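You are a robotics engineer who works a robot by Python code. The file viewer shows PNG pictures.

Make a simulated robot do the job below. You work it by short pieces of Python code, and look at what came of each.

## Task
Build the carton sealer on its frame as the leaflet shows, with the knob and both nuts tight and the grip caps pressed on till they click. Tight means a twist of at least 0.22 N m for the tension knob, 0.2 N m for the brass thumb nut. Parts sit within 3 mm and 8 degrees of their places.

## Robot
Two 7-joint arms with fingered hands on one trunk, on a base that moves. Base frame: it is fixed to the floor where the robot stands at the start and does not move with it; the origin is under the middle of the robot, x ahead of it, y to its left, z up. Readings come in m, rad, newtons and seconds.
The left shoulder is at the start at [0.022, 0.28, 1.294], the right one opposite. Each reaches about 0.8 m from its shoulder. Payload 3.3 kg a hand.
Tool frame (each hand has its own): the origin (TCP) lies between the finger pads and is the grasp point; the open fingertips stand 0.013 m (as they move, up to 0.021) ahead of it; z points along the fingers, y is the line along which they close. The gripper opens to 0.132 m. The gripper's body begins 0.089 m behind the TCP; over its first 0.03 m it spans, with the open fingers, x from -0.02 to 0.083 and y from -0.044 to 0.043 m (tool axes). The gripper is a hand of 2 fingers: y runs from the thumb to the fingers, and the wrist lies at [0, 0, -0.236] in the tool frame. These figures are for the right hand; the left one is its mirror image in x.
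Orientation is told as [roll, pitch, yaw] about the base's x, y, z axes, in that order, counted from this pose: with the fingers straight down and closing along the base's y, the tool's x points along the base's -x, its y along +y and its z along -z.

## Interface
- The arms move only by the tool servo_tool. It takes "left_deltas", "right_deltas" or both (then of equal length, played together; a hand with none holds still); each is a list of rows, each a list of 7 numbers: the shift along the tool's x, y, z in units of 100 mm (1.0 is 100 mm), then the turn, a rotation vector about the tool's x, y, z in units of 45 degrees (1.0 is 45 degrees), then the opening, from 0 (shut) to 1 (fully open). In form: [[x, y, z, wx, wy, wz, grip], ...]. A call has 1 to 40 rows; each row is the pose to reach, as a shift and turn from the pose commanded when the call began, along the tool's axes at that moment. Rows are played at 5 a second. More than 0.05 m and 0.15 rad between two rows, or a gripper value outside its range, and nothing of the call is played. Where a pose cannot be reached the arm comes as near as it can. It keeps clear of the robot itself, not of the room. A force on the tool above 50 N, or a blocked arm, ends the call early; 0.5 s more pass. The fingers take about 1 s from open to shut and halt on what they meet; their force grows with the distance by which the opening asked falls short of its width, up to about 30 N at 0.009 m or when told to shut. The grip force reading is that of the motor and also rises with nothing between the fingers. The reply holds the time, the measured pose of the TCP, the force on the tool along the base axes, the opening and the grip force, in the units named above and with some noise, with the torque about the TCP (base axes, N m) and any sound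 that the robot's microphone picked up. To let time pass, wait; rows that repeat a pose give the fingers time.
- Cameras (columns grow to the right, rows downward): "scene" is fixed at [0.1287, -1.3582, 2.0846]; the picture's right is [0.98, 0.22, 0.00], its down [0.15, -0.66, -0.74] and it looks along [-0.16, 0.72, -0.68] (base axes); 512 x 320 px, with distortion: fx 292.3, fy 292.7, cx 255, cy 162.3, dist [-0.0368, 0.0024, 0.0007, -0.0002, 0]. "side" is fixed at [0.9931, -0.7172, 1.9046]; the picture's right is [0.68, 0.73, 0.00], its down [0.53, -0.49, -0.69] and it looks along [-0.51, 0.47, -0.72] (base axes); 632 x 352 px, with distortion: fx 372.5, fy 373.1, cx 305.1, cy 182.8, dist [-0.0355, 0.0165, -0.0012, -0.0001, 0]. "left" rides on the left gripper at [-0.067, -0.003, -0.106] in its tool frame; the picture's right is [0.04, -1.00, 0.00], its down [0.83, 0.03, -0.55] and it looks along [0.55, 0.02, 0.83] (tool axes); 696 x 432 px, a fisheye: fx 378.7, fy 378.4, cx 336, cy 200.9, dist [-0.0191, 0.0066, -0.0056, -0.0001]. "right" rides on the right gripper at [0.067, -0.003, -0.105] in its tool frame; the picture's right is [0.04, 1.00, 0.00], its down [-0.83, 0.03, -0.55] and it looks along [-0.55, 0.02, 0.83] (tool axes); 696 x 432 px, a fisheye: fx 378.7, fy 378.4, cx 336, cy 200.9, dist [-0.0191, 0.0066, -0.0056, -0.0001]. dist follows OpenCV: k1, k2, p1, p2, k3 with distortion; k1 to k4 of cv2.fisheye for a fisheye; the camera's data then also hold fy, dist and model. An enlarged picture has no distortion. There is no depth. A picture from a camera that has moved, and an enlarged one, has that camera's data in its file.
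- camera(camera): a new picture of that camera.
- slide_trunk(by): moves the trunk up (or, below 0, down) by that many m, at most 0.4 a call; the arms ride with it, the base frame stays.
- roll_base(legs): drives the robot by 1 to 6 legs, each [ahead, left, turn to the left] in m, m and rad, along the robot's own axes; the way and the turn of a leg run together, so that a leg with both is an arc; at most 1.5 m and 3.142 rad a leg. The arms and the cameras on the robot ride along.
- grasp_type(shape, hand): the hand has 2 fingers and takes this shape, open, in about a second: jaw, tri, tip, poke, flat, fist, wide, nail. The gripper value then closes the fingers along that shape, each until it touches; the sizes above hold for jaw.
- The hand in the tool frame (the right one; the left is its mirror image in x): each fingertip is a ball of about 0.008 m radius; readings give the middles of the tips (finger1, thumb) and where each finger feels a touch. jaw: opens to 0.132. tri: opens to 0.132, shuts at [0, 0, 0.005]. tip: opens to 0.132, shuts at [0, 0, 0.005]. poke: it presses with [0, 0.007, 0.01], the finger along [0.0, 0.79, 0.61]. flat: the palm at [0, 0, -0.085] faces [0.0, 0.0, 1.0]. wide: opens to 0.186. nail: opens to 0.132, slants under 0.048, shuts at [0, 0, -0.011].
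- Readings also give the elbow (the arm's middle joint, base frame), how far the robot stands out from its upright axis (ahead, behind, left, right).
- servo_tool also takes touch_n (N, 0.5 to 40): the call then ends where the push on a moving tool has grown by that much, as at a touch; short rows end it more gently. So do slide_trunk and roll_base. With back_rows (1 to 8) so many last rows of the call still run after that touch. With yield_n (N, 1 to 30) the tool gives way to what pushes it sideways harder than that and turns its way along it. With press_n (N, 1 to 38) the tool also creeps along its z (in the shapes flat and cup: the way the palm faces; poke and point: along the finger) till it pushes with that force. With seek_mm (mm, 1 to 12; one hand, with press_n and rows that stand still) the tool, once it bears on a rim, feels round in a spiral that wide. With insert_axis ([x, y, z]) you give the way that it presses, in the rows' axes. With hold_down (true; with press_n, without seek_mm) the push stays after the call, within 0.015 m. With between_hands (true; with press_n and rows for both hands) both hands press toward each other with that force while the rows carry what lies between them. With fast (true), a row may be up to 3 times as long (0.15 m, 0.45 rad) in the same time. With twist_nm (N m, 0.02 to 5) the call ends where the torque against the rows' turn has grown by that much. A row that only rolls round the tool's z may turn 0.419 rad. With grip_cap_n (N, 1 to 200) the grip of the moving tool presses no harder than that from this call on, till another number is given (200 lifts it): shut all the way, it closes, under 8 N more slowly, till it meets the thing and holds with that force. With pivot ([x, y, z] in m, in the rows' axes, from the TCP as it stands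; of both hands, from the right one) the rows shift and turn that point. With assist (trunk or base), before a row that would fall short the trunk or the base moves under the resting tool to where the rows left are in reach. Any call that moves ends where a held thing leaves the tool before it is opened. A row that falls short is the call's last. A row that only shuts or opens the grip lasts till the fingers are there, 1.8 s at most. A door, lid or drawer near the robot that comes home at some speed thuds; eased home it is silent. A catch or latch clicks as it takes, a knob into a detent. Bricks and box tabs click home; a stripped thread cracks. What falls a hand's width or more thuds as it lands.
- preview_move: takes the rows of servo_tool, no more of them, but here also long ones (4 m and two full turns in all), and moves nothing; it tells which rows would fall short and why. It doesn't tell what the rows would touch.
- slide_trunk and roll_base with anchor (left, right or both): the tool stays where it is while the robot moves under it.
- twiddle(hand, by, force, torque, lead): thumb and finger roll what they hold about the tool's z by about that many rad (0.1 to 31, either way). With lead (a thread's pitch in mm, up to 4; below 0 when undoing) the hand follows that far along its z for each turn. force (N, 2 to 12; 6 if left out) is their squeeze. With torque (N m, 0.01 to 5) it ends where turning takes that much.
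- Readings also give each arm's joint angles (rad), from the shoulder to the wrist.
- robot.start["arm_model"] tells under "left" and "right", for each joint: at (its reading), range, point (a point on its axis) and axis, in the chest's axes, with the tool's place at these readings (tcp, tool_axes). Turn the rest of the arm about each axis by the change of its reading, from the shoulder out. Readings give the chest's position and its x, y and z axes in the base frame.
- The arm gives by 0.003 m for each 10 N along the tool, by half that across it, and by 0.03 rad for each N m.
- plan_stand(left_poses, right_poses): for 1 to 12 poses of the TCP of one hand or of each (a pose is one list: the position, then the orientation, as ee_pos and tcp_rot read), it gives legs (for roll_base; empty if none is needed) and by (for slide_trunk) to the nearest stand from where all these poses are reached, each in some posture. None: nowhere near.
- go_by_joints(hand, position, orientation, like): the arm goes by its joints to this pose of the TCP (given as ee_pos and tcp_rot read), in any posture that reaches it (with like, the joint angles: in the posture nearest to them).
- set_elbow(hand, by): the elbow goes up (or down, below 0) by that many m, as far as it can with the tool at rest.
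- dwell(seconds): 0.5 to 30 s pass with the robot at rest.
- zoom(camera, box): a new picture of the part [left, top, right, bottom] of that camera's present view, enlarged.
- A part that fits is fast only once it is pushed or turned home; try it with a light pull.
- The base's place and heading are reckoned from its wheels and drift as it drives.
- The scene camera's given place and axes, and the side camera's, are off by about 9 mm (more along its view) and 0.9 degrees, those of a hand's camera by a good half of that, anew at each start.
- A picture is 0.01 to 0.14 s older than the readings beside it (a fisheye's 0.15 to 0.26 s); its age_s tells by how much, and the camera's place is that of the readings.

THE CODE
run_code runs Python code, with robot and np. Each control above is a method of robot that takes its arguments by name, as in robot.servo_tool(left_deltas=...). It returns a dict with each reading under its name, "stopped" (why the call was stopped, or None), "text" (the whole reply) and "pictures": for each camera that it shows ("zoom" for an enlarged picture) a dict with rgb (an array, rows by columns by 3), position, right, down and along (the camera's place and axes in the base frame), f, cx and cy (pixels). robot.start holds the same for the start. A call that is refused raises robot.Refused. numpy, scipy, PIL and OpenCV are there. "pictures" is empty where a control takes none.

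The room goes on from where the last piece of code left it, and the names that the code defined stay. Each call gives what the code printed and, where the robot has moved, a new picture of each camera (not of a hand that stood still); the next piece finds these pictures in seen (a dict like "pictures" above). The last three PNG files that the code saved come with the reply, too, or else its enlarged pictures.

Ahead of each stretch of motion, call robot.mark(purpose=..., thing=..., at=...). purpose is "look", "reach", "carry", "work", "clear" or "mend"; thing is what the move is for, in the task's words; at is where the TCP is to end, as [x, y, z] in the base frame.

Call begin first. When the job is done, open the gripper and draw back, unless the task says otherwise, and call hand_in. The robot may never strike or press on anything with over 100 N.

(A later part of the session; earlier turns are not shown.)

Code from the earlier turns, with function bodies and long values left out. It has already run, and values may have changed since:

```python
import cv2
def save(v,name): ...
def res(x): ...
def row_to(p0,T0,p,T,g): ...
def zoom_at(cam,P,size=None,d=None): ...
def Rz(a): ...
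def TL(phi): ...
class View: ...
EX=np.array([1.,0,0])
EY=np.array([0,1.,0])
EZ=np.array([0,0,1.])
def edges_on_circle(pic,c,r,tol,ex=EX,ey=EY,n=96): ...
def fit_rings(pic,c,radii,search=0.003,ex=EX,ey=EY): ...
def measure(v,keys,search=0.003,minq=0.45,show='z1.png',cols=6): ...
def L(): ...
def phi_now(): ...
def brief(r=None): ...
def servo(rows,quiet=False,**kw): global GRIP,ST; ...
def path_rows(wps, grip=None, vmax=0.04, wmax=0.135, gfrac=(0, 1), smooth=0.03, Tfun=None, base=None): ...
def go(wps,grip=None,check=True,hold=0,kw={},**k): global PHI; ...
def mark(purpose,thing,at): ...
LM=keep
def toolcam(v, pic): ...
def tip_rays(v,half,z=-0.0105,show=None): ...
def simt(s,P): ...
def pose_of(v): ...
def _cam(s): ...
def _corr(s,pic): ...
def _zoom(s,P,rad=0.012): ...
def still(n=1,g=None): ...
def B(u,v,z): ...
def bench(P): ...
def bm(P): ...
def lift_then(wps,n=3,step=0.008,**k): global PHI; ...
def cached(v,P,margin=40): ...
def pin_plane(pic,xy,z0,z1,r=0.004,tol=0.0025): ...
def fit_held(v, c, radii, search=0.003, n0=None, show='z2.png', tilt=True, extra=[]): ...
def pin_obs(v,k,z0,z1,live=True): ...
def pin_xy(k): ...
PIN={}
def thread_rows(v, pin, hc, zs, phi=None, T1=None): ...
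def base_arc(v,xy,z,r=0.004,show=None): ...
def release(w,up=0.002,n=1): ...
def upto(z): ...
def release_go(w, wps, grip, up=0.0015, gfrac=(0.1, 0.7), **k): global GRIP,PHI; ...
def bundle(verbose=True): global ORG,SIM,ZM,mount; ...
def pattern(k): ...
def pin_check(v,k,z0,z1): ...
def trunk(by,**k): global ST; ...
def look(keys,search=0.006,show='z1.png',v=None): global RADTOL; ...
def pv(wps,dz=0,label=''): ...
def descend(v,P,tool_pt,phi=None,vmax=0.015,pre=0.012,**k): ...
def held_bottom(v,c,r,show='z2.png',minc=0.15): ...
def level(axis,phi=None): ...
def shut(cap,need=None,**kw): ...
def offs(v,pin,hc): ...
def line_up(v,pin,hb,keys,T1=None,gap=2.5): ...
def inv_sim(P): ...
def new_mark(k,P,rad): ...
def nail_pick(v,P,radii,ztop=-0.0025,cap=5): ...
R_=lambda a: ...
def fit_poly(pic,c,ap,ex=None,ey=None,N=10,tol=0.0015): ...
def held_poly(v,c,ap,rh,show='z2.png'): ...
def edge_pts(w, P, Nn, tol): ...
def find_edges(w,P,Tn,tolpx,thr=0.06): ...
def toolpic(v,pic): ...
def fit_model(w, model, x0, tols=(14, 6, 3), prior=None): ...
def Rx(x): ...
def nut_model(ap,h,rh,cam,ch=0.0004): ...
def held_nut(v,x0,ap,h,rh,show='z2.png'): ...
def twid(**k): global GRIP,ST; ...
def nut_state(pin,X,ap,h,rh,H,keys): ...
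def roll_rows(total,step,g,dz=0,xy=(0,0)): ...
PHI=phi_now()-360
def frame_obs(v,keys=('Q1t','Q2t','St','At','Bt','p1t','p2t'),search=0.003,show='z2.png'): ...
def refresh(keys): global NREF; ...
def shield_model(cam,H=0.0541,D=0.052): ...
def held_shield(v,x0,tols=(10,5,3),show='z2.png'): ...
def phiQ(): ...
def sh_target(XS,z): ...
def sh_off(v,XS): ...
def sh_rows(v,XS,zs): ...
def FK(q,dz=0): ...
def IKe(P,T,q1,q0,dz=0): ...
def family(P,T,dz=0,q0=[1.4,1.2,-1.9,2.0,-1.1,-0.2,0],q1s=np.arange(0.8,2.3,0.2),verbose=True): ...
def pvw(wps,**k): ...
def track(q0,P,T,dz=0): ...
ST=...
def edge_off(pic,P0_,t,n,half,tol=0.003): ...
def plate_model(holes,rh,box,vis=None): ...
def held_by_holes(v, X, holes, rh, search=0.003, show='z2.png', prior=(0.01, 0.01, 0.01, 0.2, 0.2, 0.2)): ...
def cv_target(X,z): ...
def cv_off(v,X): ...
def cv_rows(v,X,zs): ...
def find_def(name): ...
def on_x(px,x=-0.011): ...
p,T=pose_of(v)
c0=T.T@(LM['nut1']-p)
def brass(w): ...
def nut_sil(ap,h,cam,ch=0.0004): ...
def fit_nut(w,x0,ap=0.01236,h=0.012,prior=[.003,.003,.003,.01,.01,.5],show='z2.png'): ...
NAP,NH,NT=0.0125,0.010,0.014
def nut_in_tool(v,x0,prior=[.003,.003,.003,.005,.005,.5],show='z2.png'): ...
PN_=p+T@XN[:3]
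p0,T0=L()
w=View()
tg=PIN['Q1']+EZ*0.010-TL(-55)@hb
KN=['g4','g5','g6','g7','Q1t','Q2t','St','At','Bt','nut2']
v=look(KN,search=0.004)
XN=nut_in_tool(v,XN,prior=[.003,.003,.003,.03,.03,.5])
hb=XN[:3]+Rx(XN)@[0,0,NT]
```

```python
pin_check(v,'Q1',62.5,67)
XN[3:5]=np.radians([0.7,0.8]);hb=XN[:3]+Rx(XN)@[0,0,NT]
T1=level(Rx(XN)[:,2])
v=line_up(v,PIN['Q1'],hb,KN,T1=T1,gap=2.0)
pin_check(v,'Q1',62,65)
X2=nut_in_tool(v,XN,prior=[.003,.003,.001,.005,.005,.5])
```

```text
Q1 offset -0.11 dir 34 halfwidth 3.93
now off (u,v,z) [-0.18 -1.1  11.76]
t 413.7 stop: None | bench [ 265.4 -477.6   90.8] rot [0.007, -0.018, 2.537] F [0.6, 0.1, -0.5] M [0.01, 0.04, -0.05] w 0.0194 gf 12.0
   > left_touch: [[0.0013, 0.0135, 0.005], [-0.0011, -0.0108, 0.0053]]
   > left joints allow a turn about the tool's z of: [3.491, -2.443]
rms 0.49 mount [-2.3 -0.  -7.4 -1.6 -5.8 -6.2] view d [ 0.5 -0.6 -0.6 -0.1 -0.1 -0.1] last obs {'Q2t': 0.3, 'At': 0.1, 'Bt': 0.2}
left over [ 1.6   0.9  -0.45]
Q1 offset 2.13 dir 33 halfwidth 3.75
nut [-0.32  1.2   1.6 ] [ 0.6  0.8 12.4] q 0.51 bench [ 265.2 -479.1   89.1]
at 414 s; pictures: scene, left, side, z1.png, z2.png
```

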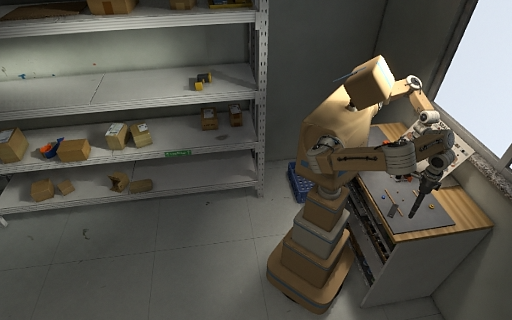

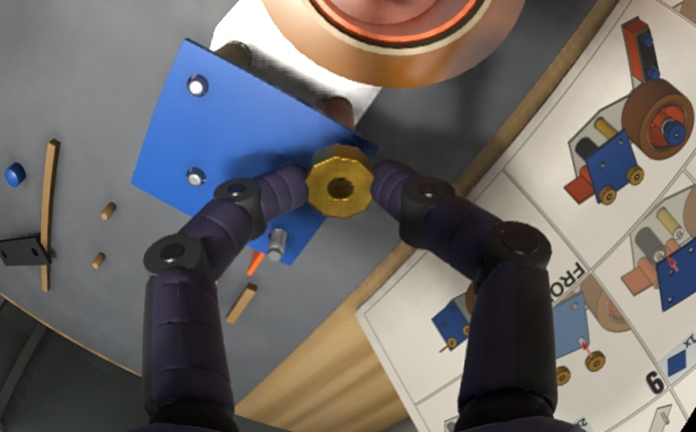

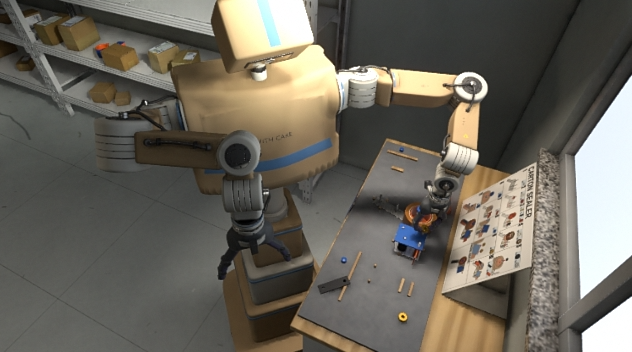

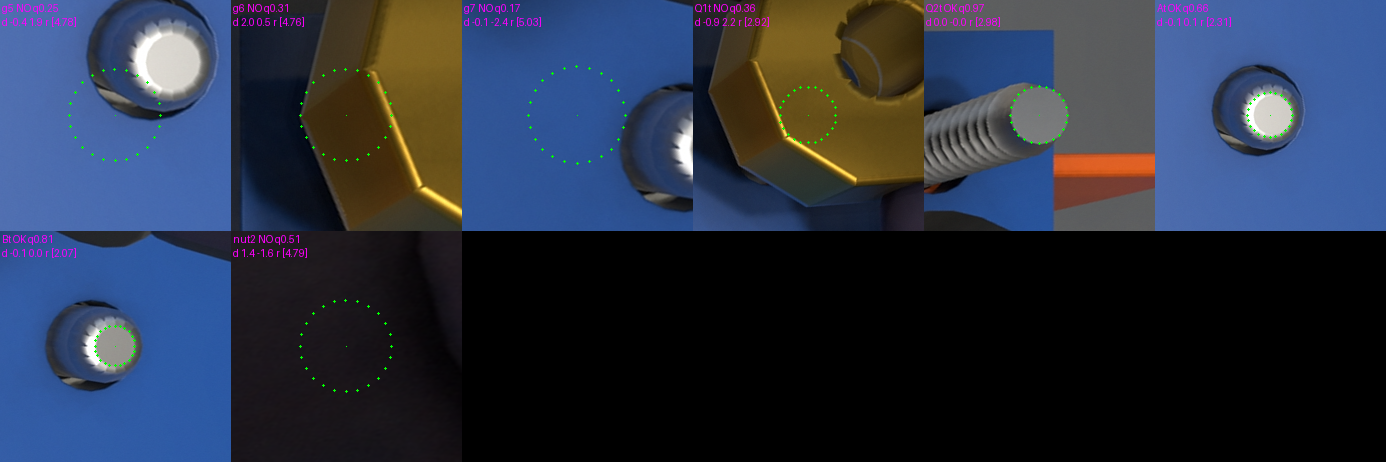

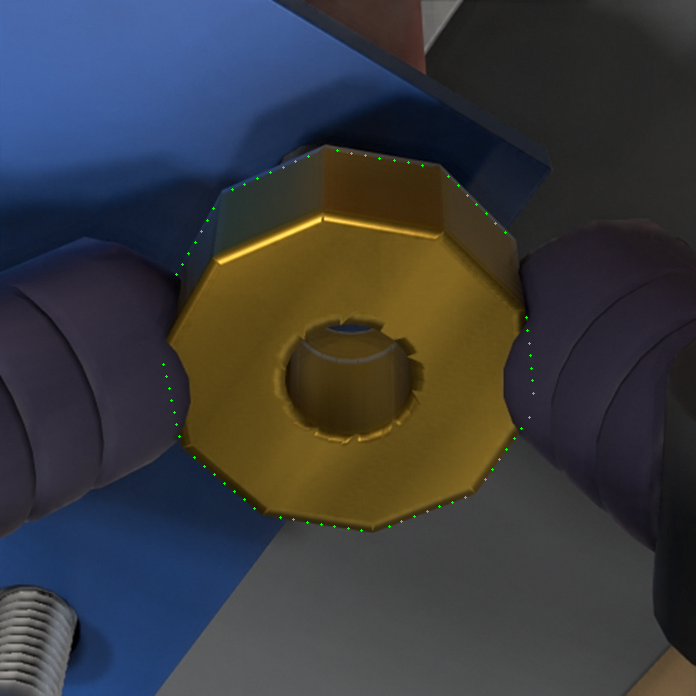

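```python
servo(thread_rows(v,PIN['Q1'],hb,[75.7,75.5,75,74,72.5,71,69.5,68,66.5,65,64],T1=T1),touch_n=3)
def nut_on(pin,X,keys=None,show='z2.png'):
    v=look(keys or KN,search=0.004,show=None);p,T=pose_of(v);best=None
    c=T.T@(np.append(pin[:2],(p+T@X[:3])[2])-p);w=toolpic(v,v.zoom(p+T@c+T[:,2]*0.003,0.019))
    for dz in(-0.002,0,0.002):
        for a in np.radians([0,9,18,27]):
            c2=T.T@(np.append(pin[:2],(p+T@X[:3])[2]-dz)-p)
            r=fit_nut(w,list(c2)+[0,0,a],NAP,NH,[.002,.002,.003,.01,.01,.5],None)
            if best is None or r[1]>best[1]: best=r
    X,q=fit_nut(w,best[0],NAP,NH,[.002,.002,.003,.01,.01,.5],show)
    print('nut',np.round(X[:3]*1000,2),np.round(np.degrees(X[3:]),1),'q %.2f'%q,'top z',round(bm(p+T@X[:3])[2],2),'off axis',np.round(offs(v,pin,X[:3])[:2],2),'tcp off',np.round(offs(v,pin,np.zeros(3)),2))
    return v,X
v,X2=nut_on(PIN['Q1'],XN)
```

```text
now off (u,v,z) [ 1.59  0.88 -0.5 ]
t 416.5 stop: stopped in row 11 (left hand): the force on the tool changed by as much as was asked; the commanded pose now lies on the row's line, as far along as the tool got | bench [ 263.5 -479.7   80.9] rot [0.012, -0.011, 2.537] F [2.4, -0.9, -3.7] M [0.0, -0.01, -0.01] w 0.0195 gf 12.3
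   > left_touch: [[0.0006, 0.0122, 0.0047], [-0.001, -0.0109, 0.0054]]
   > left joints allow a turn about the tool's z of: [3.491, -2.443]
   > stopped in row 11 (left hand): the force on the tool changed by as much as was asked; the commanded pose now lies on the row's line, as far along as the tool got
rms 0.48 mount [-2.3 -0.  -7.4 -1.6 -5.8 -6.2] view d [ 0.2  0.3 -0.6  0.2  0.   0.1] last obs {'Q2t': 0.1, 'At': 0.1, 'Bt': 0.0}
nut [0.07 1.01 1.62] [ 1.1  1.2 11.3] q 0.60 top z 79.6 off axis [ 0.22 -0.42] tcp off [1.04 0.22 5.58]
at 420 s; pictures: scene, left, side, z2.png
```

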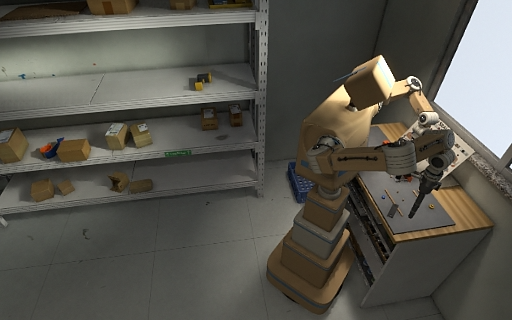

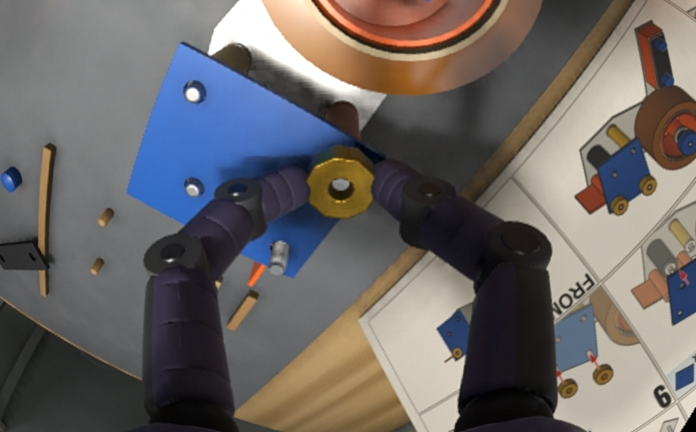

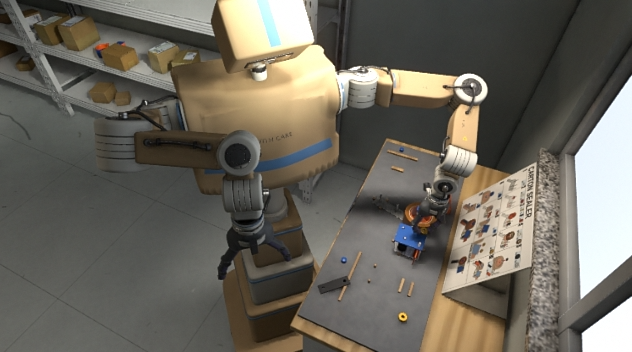

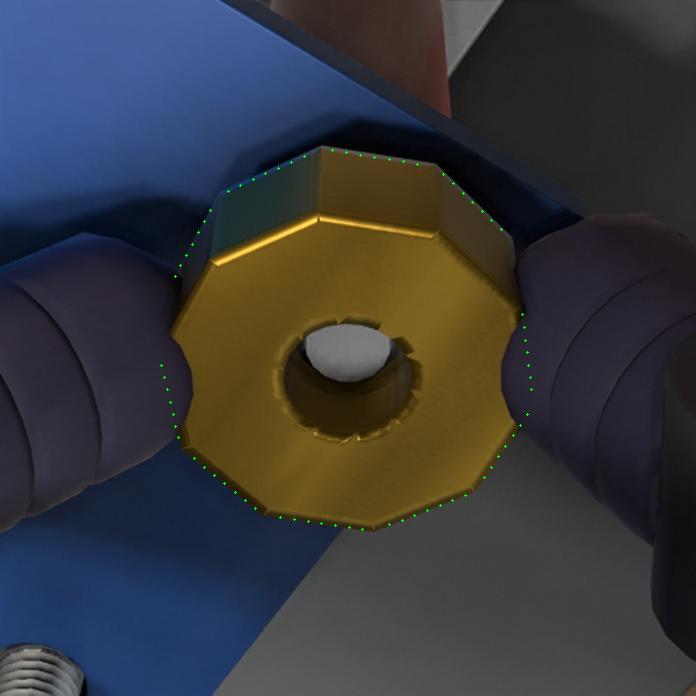

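```python
mark('work','brass thumb nut',PIN['Q1']+EZ*0.001)
twid(by=26,force=8,torque=0.25,lead=1.25)
print(ST['text'][-900:])
PHI=PHI+((phi_now()-PHI+180)%360-180);print(PHI)
v,X2=nut_on(PIN['Q1'],X2)
```

```text
t 479.4 stop: None | bench [ 263.4 -479.7   78.3] rot [-0.007, 0.012, -0.61] F [-0.3, 0.5, 0.3] M [0.01, 0.01, -0.04] w 0.0291 gf 0.2
   > left_mean force: [-0.2, 0.02, -0.44]
   > right_mean force: [0.17, -0.03, -0.1]
   > fingers rolled: 18.85
   > strokes: 7
rtips: [[0.0009, 0.022, 0.0053], [-0.0007, -0.0228, 0.005]]
left_joint angles: [0.778, 1.255, -1.028, 1.904, -1.438, -0.276, -2.752]
left_elbow: [0.6327, 0.2259, 1.2815]
right_ee_pos: [0.6077, -0.4963, 1.1961]
right_tcp_rot: [-0.003, 0.003, -0.435]
right_contact_force: [0.3, 0.3, -0.1]
right_mean force: [0.17, -0.03, -0.1]
right_torque: [0.0, -0.02, -0.02]
right_grip_width: 0.1319
right_grip_force: 0.0
right_shape: jaw
right_fingertips: [[0.0001, 0.0742, 0.0042], [0.0008, -0.0746, 0.0049]]
right_joint angles: [2.122, 0.14, -1.799, 1.517, -1.459, 0.55, 1.344]
right_elbow: [0.425, -0.6077, 1.4973]
trunk travel left (down, up): [-0.631, 0.129]
robot x, y, heading: [0.3034, -0.2267, -0.432]
stands out: [0.437, 0.3, 0.621, 0.352]
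chest position: [0.3059, -0.2261, 1.3524]
chest axes: [[0.9073, -0.4204, -0.006], [0.4204, 0.9073, -0.0018], [0.0062, -0.0009, 1.0]]
fingers rolled: 18.85
strokes: 7
124.4065708265457
rms 0.48 mount [-2.2  0.  -7.4 -1.6 -5.7 -6.2] view d [-0.5 -0.5  0.2 -0.4  0.1 -0.2] last obs {'Q1t': 0.1, 'Q2t': 0.1, 'St': 0.2, 'Bt': 0.1}
nut [ 0.23 -0.91  1.8 ] [ 1.  -0.  -0.1] q 0.61 top z 76.0 off axis [-0.13  0.54] tcp off [0.78 0.85 2.07]
at 479 s; pictures: scene, left, side, z2.png
```

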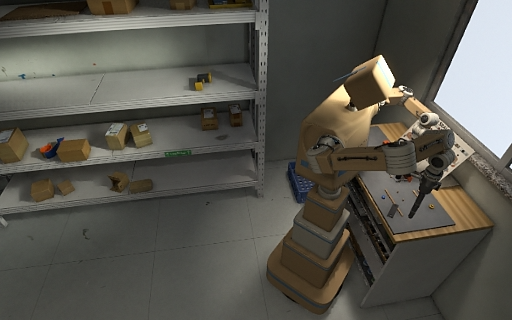

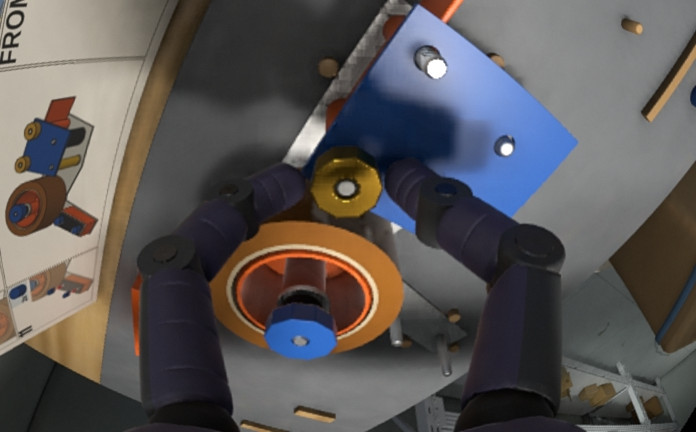

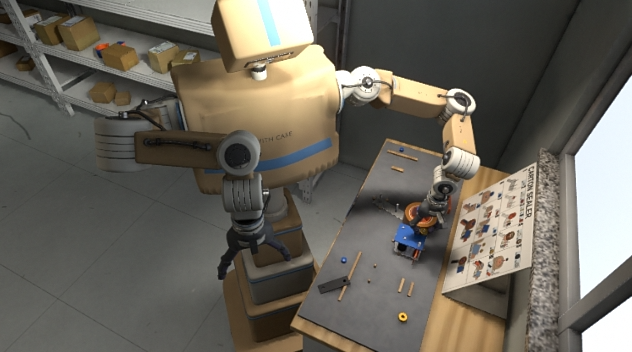

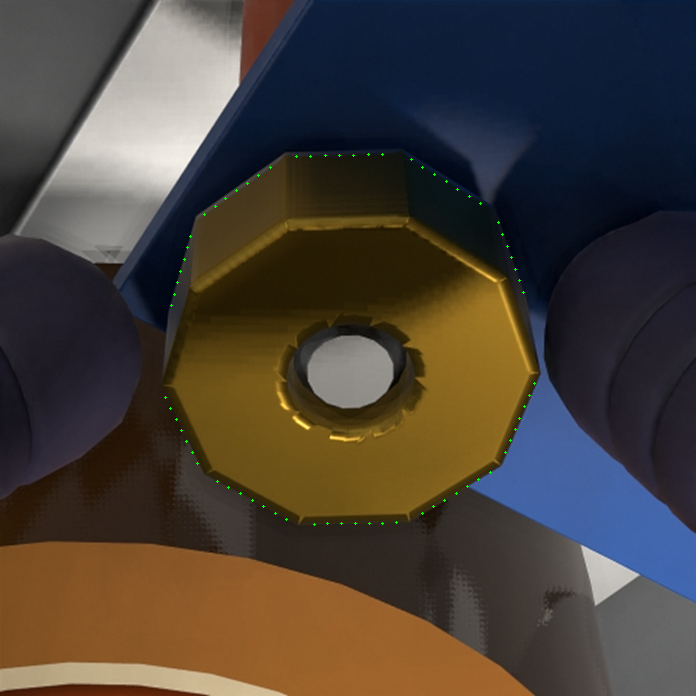

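```python
PHI=phi_now()-360
def roll_back(v,pin,X,deg,g=0.033/0.132,pt=(0,-0.0003,0.0011)):
    # open, turn counter-clockwise by deg, and end centred on the nut
    global PHI
    p,T=pose_of(v);top=np.append(pin[:2],(p+T@X[:3])[2]);T1=T@Rz(-np.radians(deg));d=T.T@(top-T1@np.array(pt)-p)
    rows=[[0,0,0,0,0,0,g]]+roll_rows(-np.radians(deg),0.38,g,dz=d[2],xy=d[:2]);rows+=[rows[-1]]
    t=robot.preview_move(left_deltas=rows)['text'].split('\n')[0];assert 'every row' in t,t
    servo(rows);PHI+=deg
print(np.round(Rz(0.1),2))
roll_back(v,PIN['Q1'],X2,234.1)
v,X2=nut_on(PIN['Q1'],X2);print(PHI,phi_now())
```

```text
[[ 1.  -0.1  0. ]
 [ 0.1  1.   0. ]
 [ 0.   0.   1. ]]
t 482.4 stop: None | bench [ 262.5 -481.6   77.6] rot [-0.005, -0.021, -2.804] F [-0.5, -0.4, 0.3] M [0.01, -0.02, 0.03] w 0.0328 gf 0.1
   > left joints allow a turn about the tool's z of: [4.363, -1.571]
rms 0.49 mount [-2.3  0.  -7.4 -1.5 -5.7 -6.2] view d [-0.  -1.4  0.3  0.3  0.3 -1.9] last obs {'Q1t': 0.8, 'St': 0.4, 'Bt': 0.7}
nut [ 1.1  -1.52  1.14] [-0.7  0.2 18.2] q 0.70 top z 75.8 off axis [0.82 0.17] tcp off [-0.28 -1.33  1.34]
-1.4934291734543024 -1.3003694251569013
at 482 s; pictures: scene, left, side, z2.png
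```

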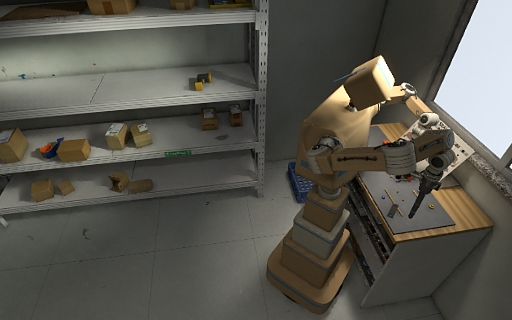

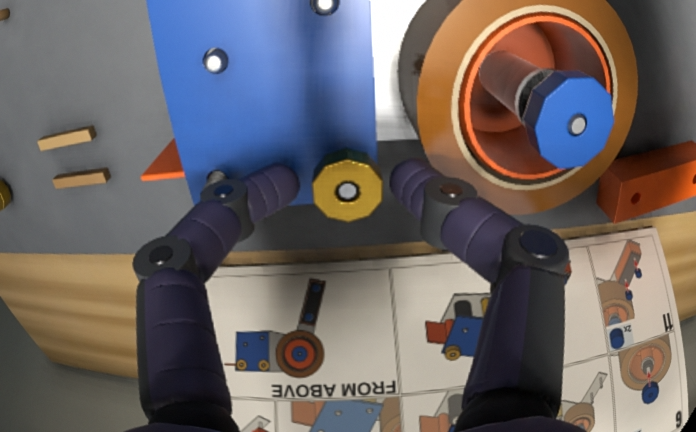

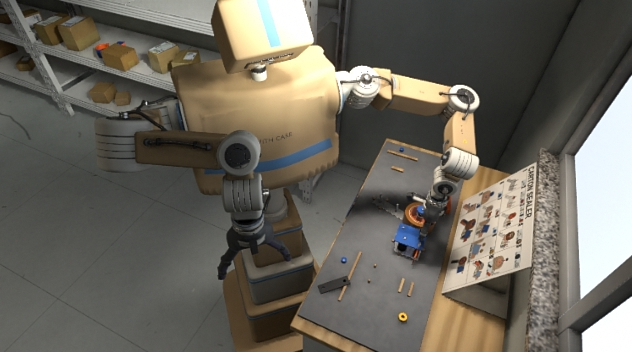

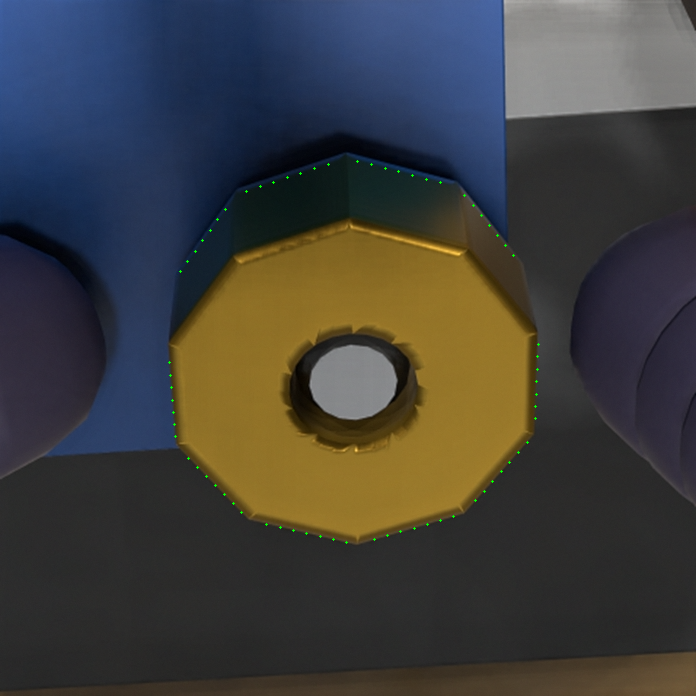

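```python
p,T=pose_of(v);pv_=T.T@(PIN['Q1']-p);pv_=[float(pv_[0]),float(pv_[1]),0.0];print(pv_)
shut(16)
servo(roll_rows(4.0,0.1001,0.0,dz=0.0006),twist_nm=0.14,pivot=pv_)
PHI=PHI+((phi_now()-PHI+270)%360-270);print(PHI,ST['left_torque'],ST['left_contact_force'])
```

```text
[0.0002655843989494336, -0.0013753043404469908, 0.0]
t 483.7 stop: None | bench [ 261.9 -480.4   78. ] rot [-0.006, -0.022, -2.808] F [0.9, 2.0, -0.9] M [-0.01, -0.02, -0.02] w 0.0196 gf 16.0
   > left_mean force: [-0.24, 0.38, 0.34]
   > left_touch: [[-0.0004, 0.0123, 0.0048], [0.0, -0.0135, 0.0038]]
   > right_mean force: [0.19, 0.07, -0.22]
   > left joints allow a turn about the tool's z of: [4.363, -1.571]
t 492.1 stop: None | bench [ 263.6 -479.4   76.3] rot [-0.016, 0.016, -0.524] F [-0.5, -1.7, -0.3] M [0.03, 0.0, 0.03] w 0.0183 gf 15.5
   > left_touch: [[0.0004, 0.0108, 0.0043], [0.0005, -0.0127, 0.0036]]
   > left joints allow a turn about the tool's z of: [0.349, -5.585]
-230.66599213532922 [0.03, 0.0, 0.03] [-0.5, -1.7, -0.3]
at 492 s; pictures: scene, left, side
```

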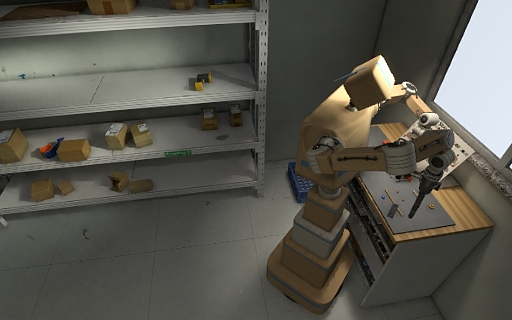

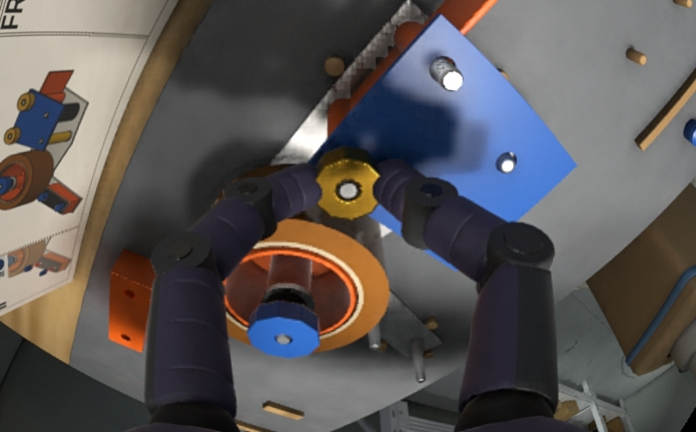

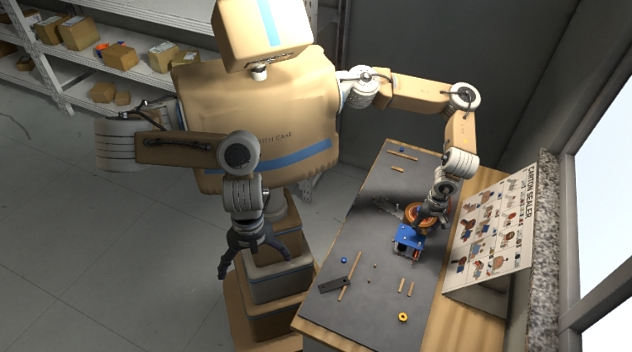

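```python
v,X2=nut_on(PIN['Q1'],X2)
def post_vs_nut(v,pin,X):
    # height of the nut's top over the post's tip, from the parallax of its chamfer ring
    p,T=pose_of(v);w=toolpic(v,v.zoom(pin,0.016));c=T.T@(pin-p);c,r,q=fit_rings(w,c,[0.003],0.001,EX,-EY)
    o=w['position'];d=X[:3]-o;s=np.dot((c-o)[:2],d[:2])/np.dot(d[:2],d[:2]);top=o+d*s
    print('nut top over the post tip %.2f mm'%((c[2]-top[2])*1000),'q',round(q,2))
post_vs_nut(v,PIN['Q1'],X2)
save(zoom_at('side',PIN['Q1'],60),'z1.png')
```

```text
rms 0.49 mount [-2.3 -0.  -7.4 -1.6 -5.6 -6.2] view d [ 0.3  0.4 -1.4 -0.3  0.4  1. ] last obs {'g6': 0.7, 'Q1t': 0.5, 'Q2t': 0.5, 'St': 0.3, 'Bt': 0.4}
nut [ 0.58 -1.61  1.29] [ 0.2  0.7 13.5] q 0.52 top z 74.7 off axis [-0.45  0.77] tcp off [1.19 1.35 0.39]
nut top over the post tip 0.26 mm q 1.0
at 504 s; pictures: z2.png, z1.png
```

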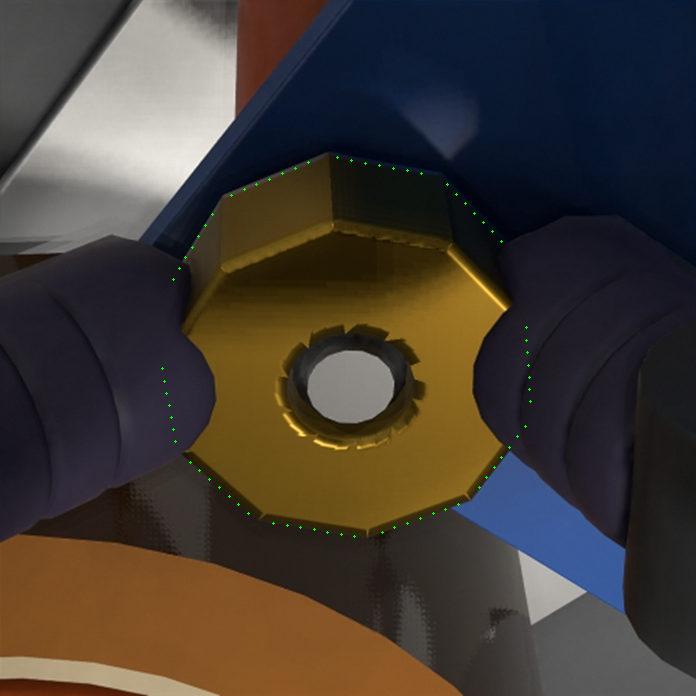

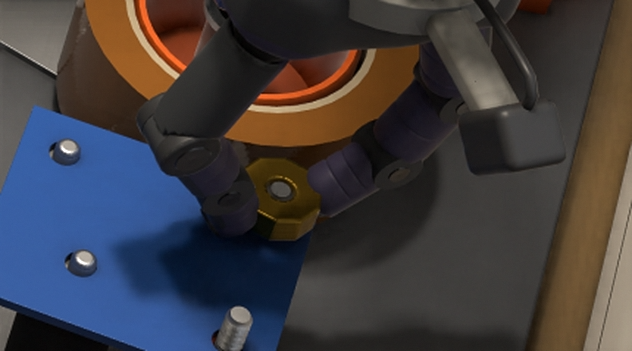

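```python
Xr=X2.copy();p,T=pose_of(v);Xr[:3]=T.T@(PIN['Q1']+EZ*0.0002-p)
roll_back(v,PIN['Q1'],Xr,220.5)
v=look(KN,search=0.004,show=None);p,T=pose_of(v);c=T.T@(PIN['Q1']-p);print('post tip in tool',np.round(c*1000,2))
assert np.hypot(c[0],c[1])<0.0025 and -0.0005<c[2]<0.0026
pv_=[float(c[0]),float(c[1]),0.0]
shut(16)
servo(roll_rows(3.9,0.0976,0.0,dz=0.0004),twist_nm=0.14,pivot=pv_)
PHI=PHI+((phi_now()-PHI+270)%360-270);print(PHI,ST['left_torque'],ST['left_contact_force'])
```

```text
t 511.7 stop: None | bench [ 261.3 -480.9   77.4] rot [0.002, -0.022, -2.958] F [0.1, 0.1, 0.3] M [-0.02, 0.03, -0.01] w 0.0325 gf 0.1
   > left joints allow a turn about the tool's z of: [4.189, -1.745]
rms 0.51 mount [-2.3  0.  -7.4 -1.5 -5.7 -6.1] view d [ 0.1  0.5 -1.   0.9  0.3 -2.5] last obs {'Q1t': 1.1, 'St': 3.8, 'At': 3.0, 'Bt': 3.6}
post tip in tool [ 0.19 -0.9   1.43]
t 513.1 stop: None | bench [ 261.3 -480.8   77.2] rot [0.0, -0.022, -2.961] F [-0.1, -0.3, 0.1] M [0.01, 0.05, -0.02] w 0.0201 gf 16.3
   > left_mean force: [-0.09, 0.11, 0.04]
   > left_touch: [[-0.0006, 0.0118, 0.0053], [-0.0002, -0.0125, 0.0042]]
   > right_mean force: [-0.3, -0.01, 0.22]
   > left joints allow a turn about the tool's z of: [4.189, -1.745]
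t 522.0 stop: stopped in row 39 (left hand): the torque grew by the amount asked; the commanded pose is now the measured one | bench [ 262.7 -478.7   77.3] rot [-0.006, 0.017, -0.406] F [0.4, -1.5, -0.5] M [0.0, -0.02, 0.12] w 0.0192 gf 15.9
   > left_touch: [[-0.0012, 0.0109, 0.0054], [0.0006, -0.0133, 0.0053]]
   > left joints allow a turn about the tool's z of: [0.349, -5.585]
   > stopped in row 39 (left hand): the torque grew by the amount asked; the commanded pose is now the measured one
-223.9050901527855 [0.0, -0.02, 0.12] [0.4, -1.5, -0.5]
at 522 s; pictures: scene, left, side, 2491_zoom.png, 2492_zoom.png, 2493_zoom.png
```

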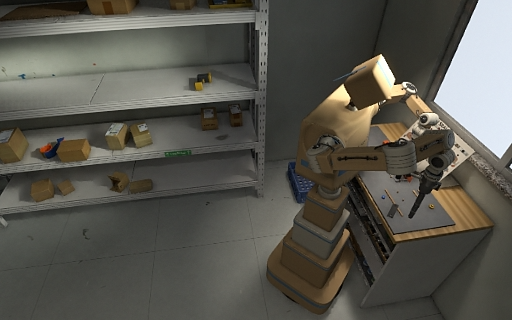

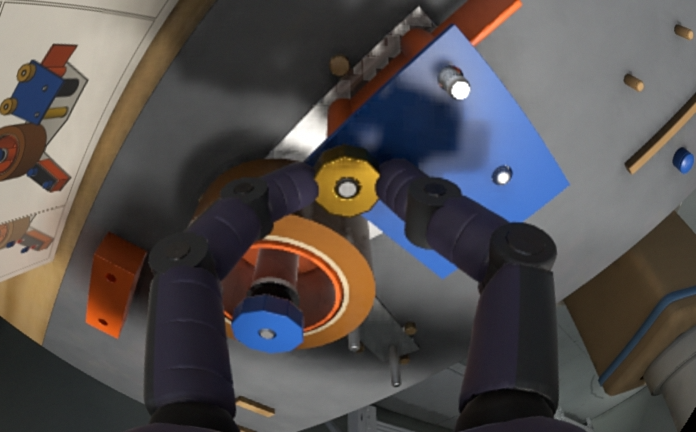

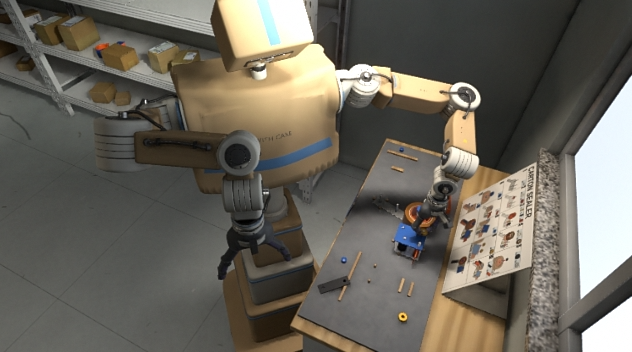

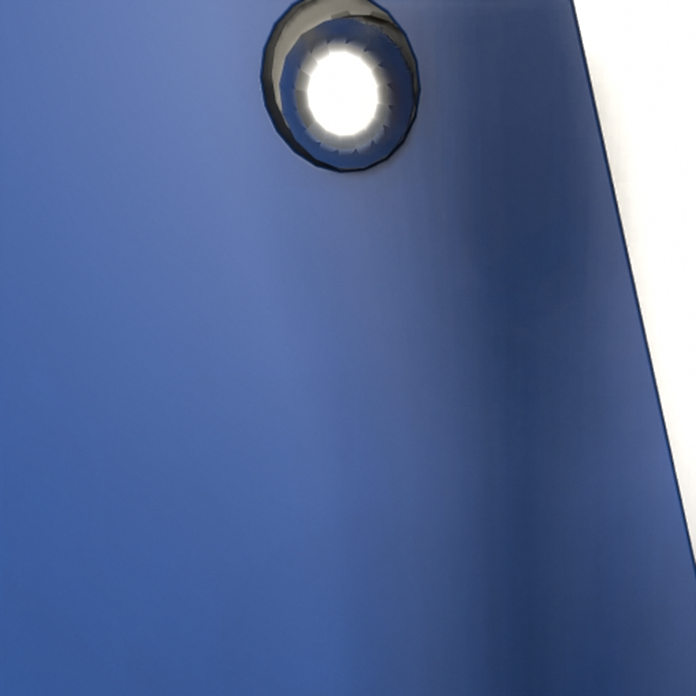

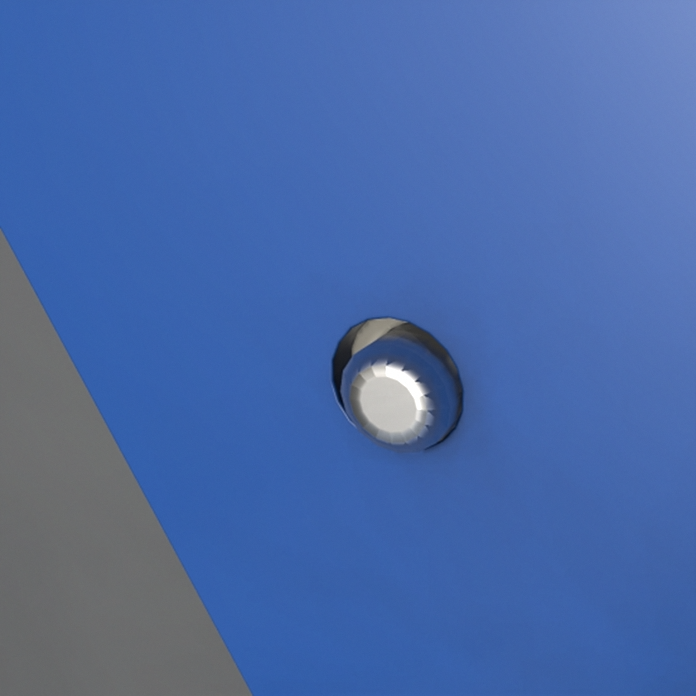

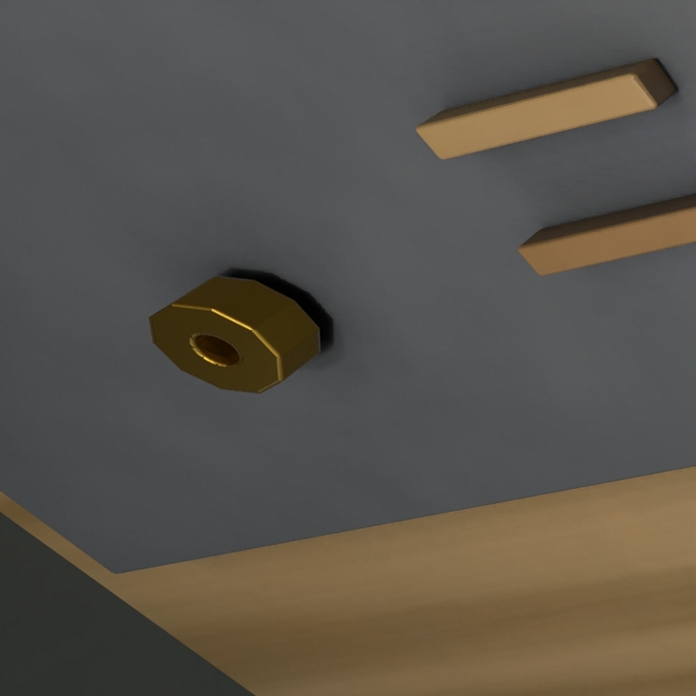

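```python
q7=ST['left_joint angles'][6];left_=q7+3.0-0.03;print(q7,left_)
rows=roll_rows(left_,0.035,0.0);rows=[[0,0,0,0,0,0,0.0]]+rows+[rows[-1]]*2
print(robot.preview_move(left_deltas=rows)['text'].split('\n')[0])
servo(rows,twist_nm=0.2,grip_cap_n=22,pivot=pv_)
PHI=PHI+((phi_now()-PHI+270)%360-270);print(PHI,ST['left_torque'],ST['left_contact_force'],ST['left_joint angles'])
```

```text
-2.529 0.44100000000000006
every row is in reach
t 528.0 stop: stopped in row 13 (left hand): the torque grew by the amount asked; the commanded pose is now the measured one | bench [ 262.8 -479.1   77. ] rot [-0.02, 0.011, -0.763] F [-0.4, -1.4, 0.9] M [0.03, -0.01, 0.27] w 0.0196 gf 22.4
   > left_touch: [[-0.0009, 0.0121, 0.0049], [0.0005, -0.0129, 0.0036]]
   > left joints allow a turn about the tool's z of: [0.0, -5.934]
   > stopped in row 13 (left hand): the torque grew by the amount asked; the commanded pose is now the measured one
-244.3596834389559 [0.03, -0.01, 0.27] [-0.4, -1.4, 0.9] [1.07, 1.283, -1.417, 1.904, -1.304, -0.222, -2.892]
at 528 s; pictures: scene, left, side
```

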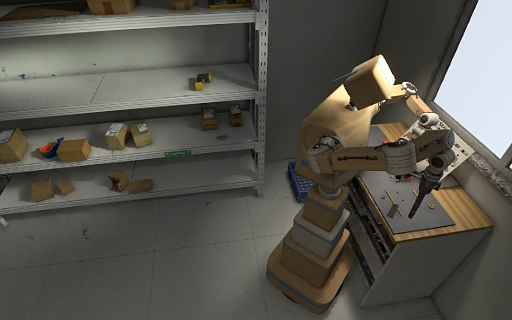

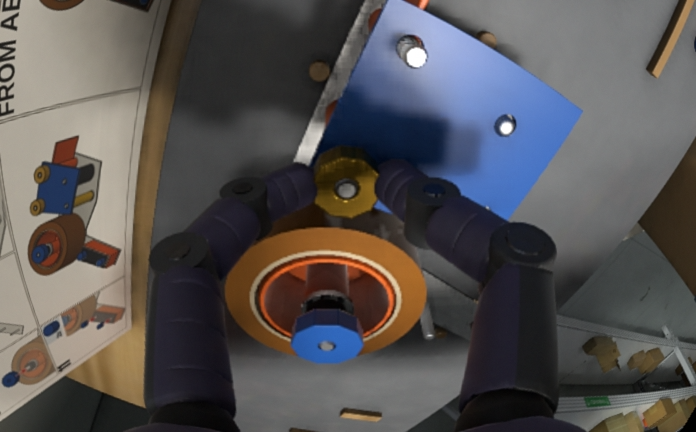

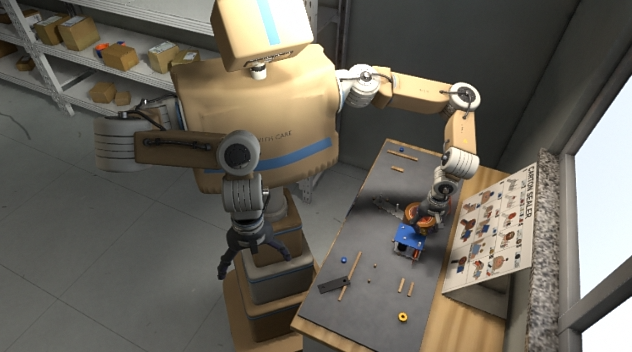

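```python
N2=LM['nut2']
for dz in(0,-0.03,-0.06):
  for ph in(-76.8,-40.8):
    pv([(upto(105),PHI),(B(275,-620,105),-150),(N2+EZ*0.03,ph),(N2,ph),(N2+EZ*0.03,ph),(B(275,-640,105),ph+30),(PIN['Q2']+EZ*0.03,30),(PIN['Q2'],30),(PIN['Q2'],-230)],dz,ph)
```

```text
-76.8 0 [1, 3, 4, 5, 6, 7, 8, 9, 13] every row is in reach
-40.8 0 [1, 3, 5, 6, 7, 8, 9, 10, 14] every row is in reach
-76.8 -0.03 [1, 3, 4, 5, 6, 7, 8, 9, 13] every row is in reach
-40.8 -0.03 [1, 3, 5, 6, 7, 8, 9, 10, 14] every row is in reach
-76.8 -0.06 [1, 3, 4, 5, 6, 7, 8, 9, 13] every row is in reach
-40.8 -0.06 [1, 3, 5, 6, 7, 8, 9, 10, 14] every row is in reach
at 528 s; pictures: scene, side
```

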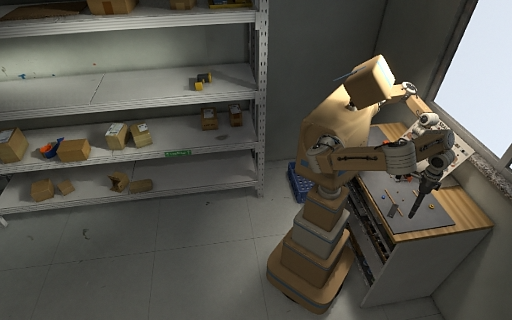

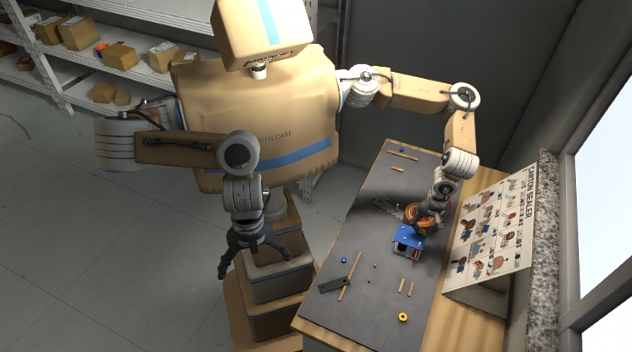

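```python
mark('clear','brass thumb nut',upto(102))
p0,T0=L();g=0.033/0.132
servo([[0,0,0,0,0,0,g]]+[row_to(p0,T0,p0+EZ*d,T0,g) for d in(0.004,0.014,0.024)],quiet=True)
mark('reach','brass thumb nut',N2)
go([(B(268,-600,106),-170),(B(280,-720,80),-95),(N2+EZ*0.026,-76.8)],grip=0.036/0.132,hold=1,wmax=0.125)
v=look(['nut2','g7','Q2t'],search=0.004,show=None)
p,T=pose_of(v)
XN=nut_in_tool(v,list(T.T@(N2-p))+[0,0,np.radians(18)])
```

```text
t 535.6 stop: None | bench [ 286.5 -760.8   39.7] rot [0.005, -0.006, 2.161] F [-0.2, -0.3, 0.2] M [0.01, 0.02, 0.01] w 0.0358 gf 0.0
   > left joints allow a turn about the tool's z of: [3.491, -3.665]
no landmarks
nut [-2.91 -0.35 26.08] [ 0.1 -0.2 17.7] q 1.00 bench [ 286.  -757.3   13.1]
at 536 s; pictures: scene, left, side, z2.png
```

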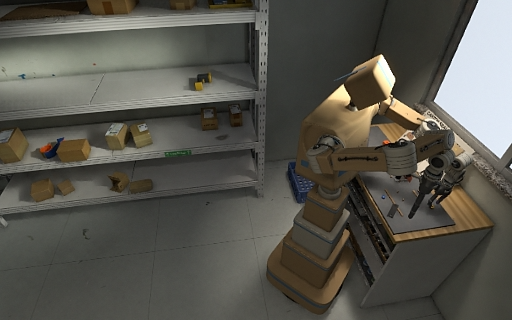

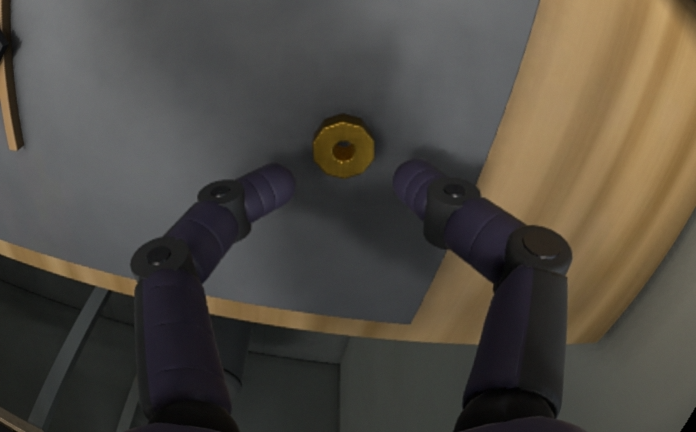

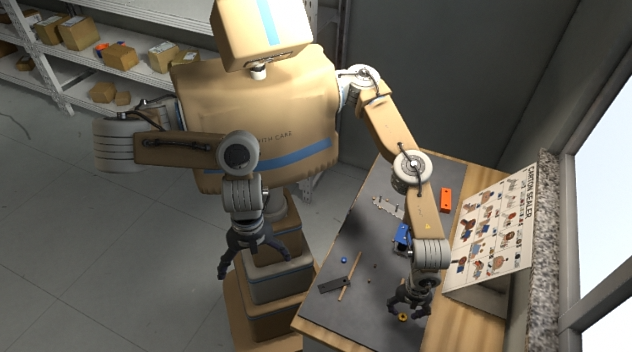

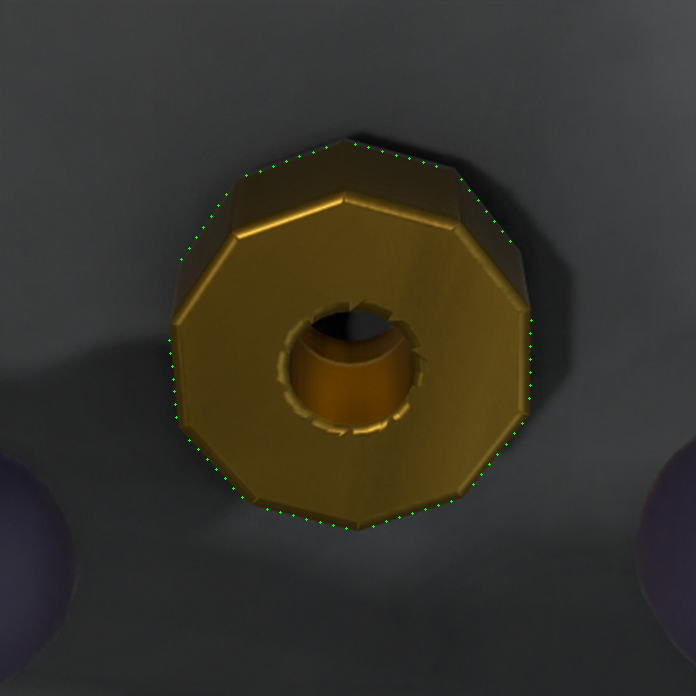

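```python
descend(v,p+T@XN[:3],[0,-0.0003,0.0012],pre=0.010,vmax=0.010,kw=dict(touch_n=3))
w=View();XN=nut_in_tool(w,[0,-0.0003,0.0012,0,0,XN[5]],show='z1.png')
assert abs(XN[0])<0.0012 and abs(XN[1]+0.0003)<0.002 and 0<XN[2]<0.0022,'adjust first'
mark('carry','brass thumb nut',PIN['Q2']+EZ*0.006)
shut(12)
p0,T0=L();servo([row_to(p0,T0,p0+EZ*d,T0,0.0) for d in(0.003,0.009,0.017,0.022)])
w=View();XN=nut_in_tool(w,[0,0.0005,0.0012,0,0,XN[5]],prior=[.003,.003,.003,.03,.03,.5],show='z2.png')
```

```text
t 537.3 stop: None | bench [ 285.2 -758.3   14.8] rot [0.001, 0.004, 2.16] F [0.4, 0.5, 1.0] M [-0.01, 0.03, -0.02] w 0.0354 gf 0.0
   > left_touch: [[-0.0029, 0.0242, 0.0138], -]
   > left joints allow a turn about the tool's z of: [3.491, -3.316]
nut [-0.15  0.67  0.98] [-0.  -0.2 17.6] q 0.99 bench [ 285.3 -757.2   14.5]
t 539.1 stop: None | bench [ 285.3 -758.3   14.5] rot [-0.001, 0.004, 2.16] F [-0.1, 0.7, -0.1] M [0.0, 0.03, 0.01] w 0.0214 gf 12.0
   > left_mean force: [-0.2, -0.24, 0.73]
   > left_touch: [[-0.0006, 0.0131, 0.0055], [0.0003, -0.0104, 0.004]]
   > right_mean force: [0.13, -0.09, -0.13]
   > left joints allow a turn about the tool's z of: [3.491, -3.316]
t 540.9 stop: None | bench [ 284.5 -753.7   37.7] rot [-0.001, 0.004, 2.16] F [0.1, -0.3, -0.3] M [0.01, -0.03, 0.02] w 0.0214 gf 12.2
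   > left_touch: [[0.0003, 0.0126, 0.0046], [0.0004, -0.0106, 0.0044]]
   > left joints allow a turn about the tool's z of: [3.491, -6.283]
nut [-0.21  0.59  0.62] [ 0.8 -0.1 19.5] q 0.81 bench [ 283.8 -755.    37.4]
at 541 s; pictures: scene, left, side, z1.png, z2.png
```

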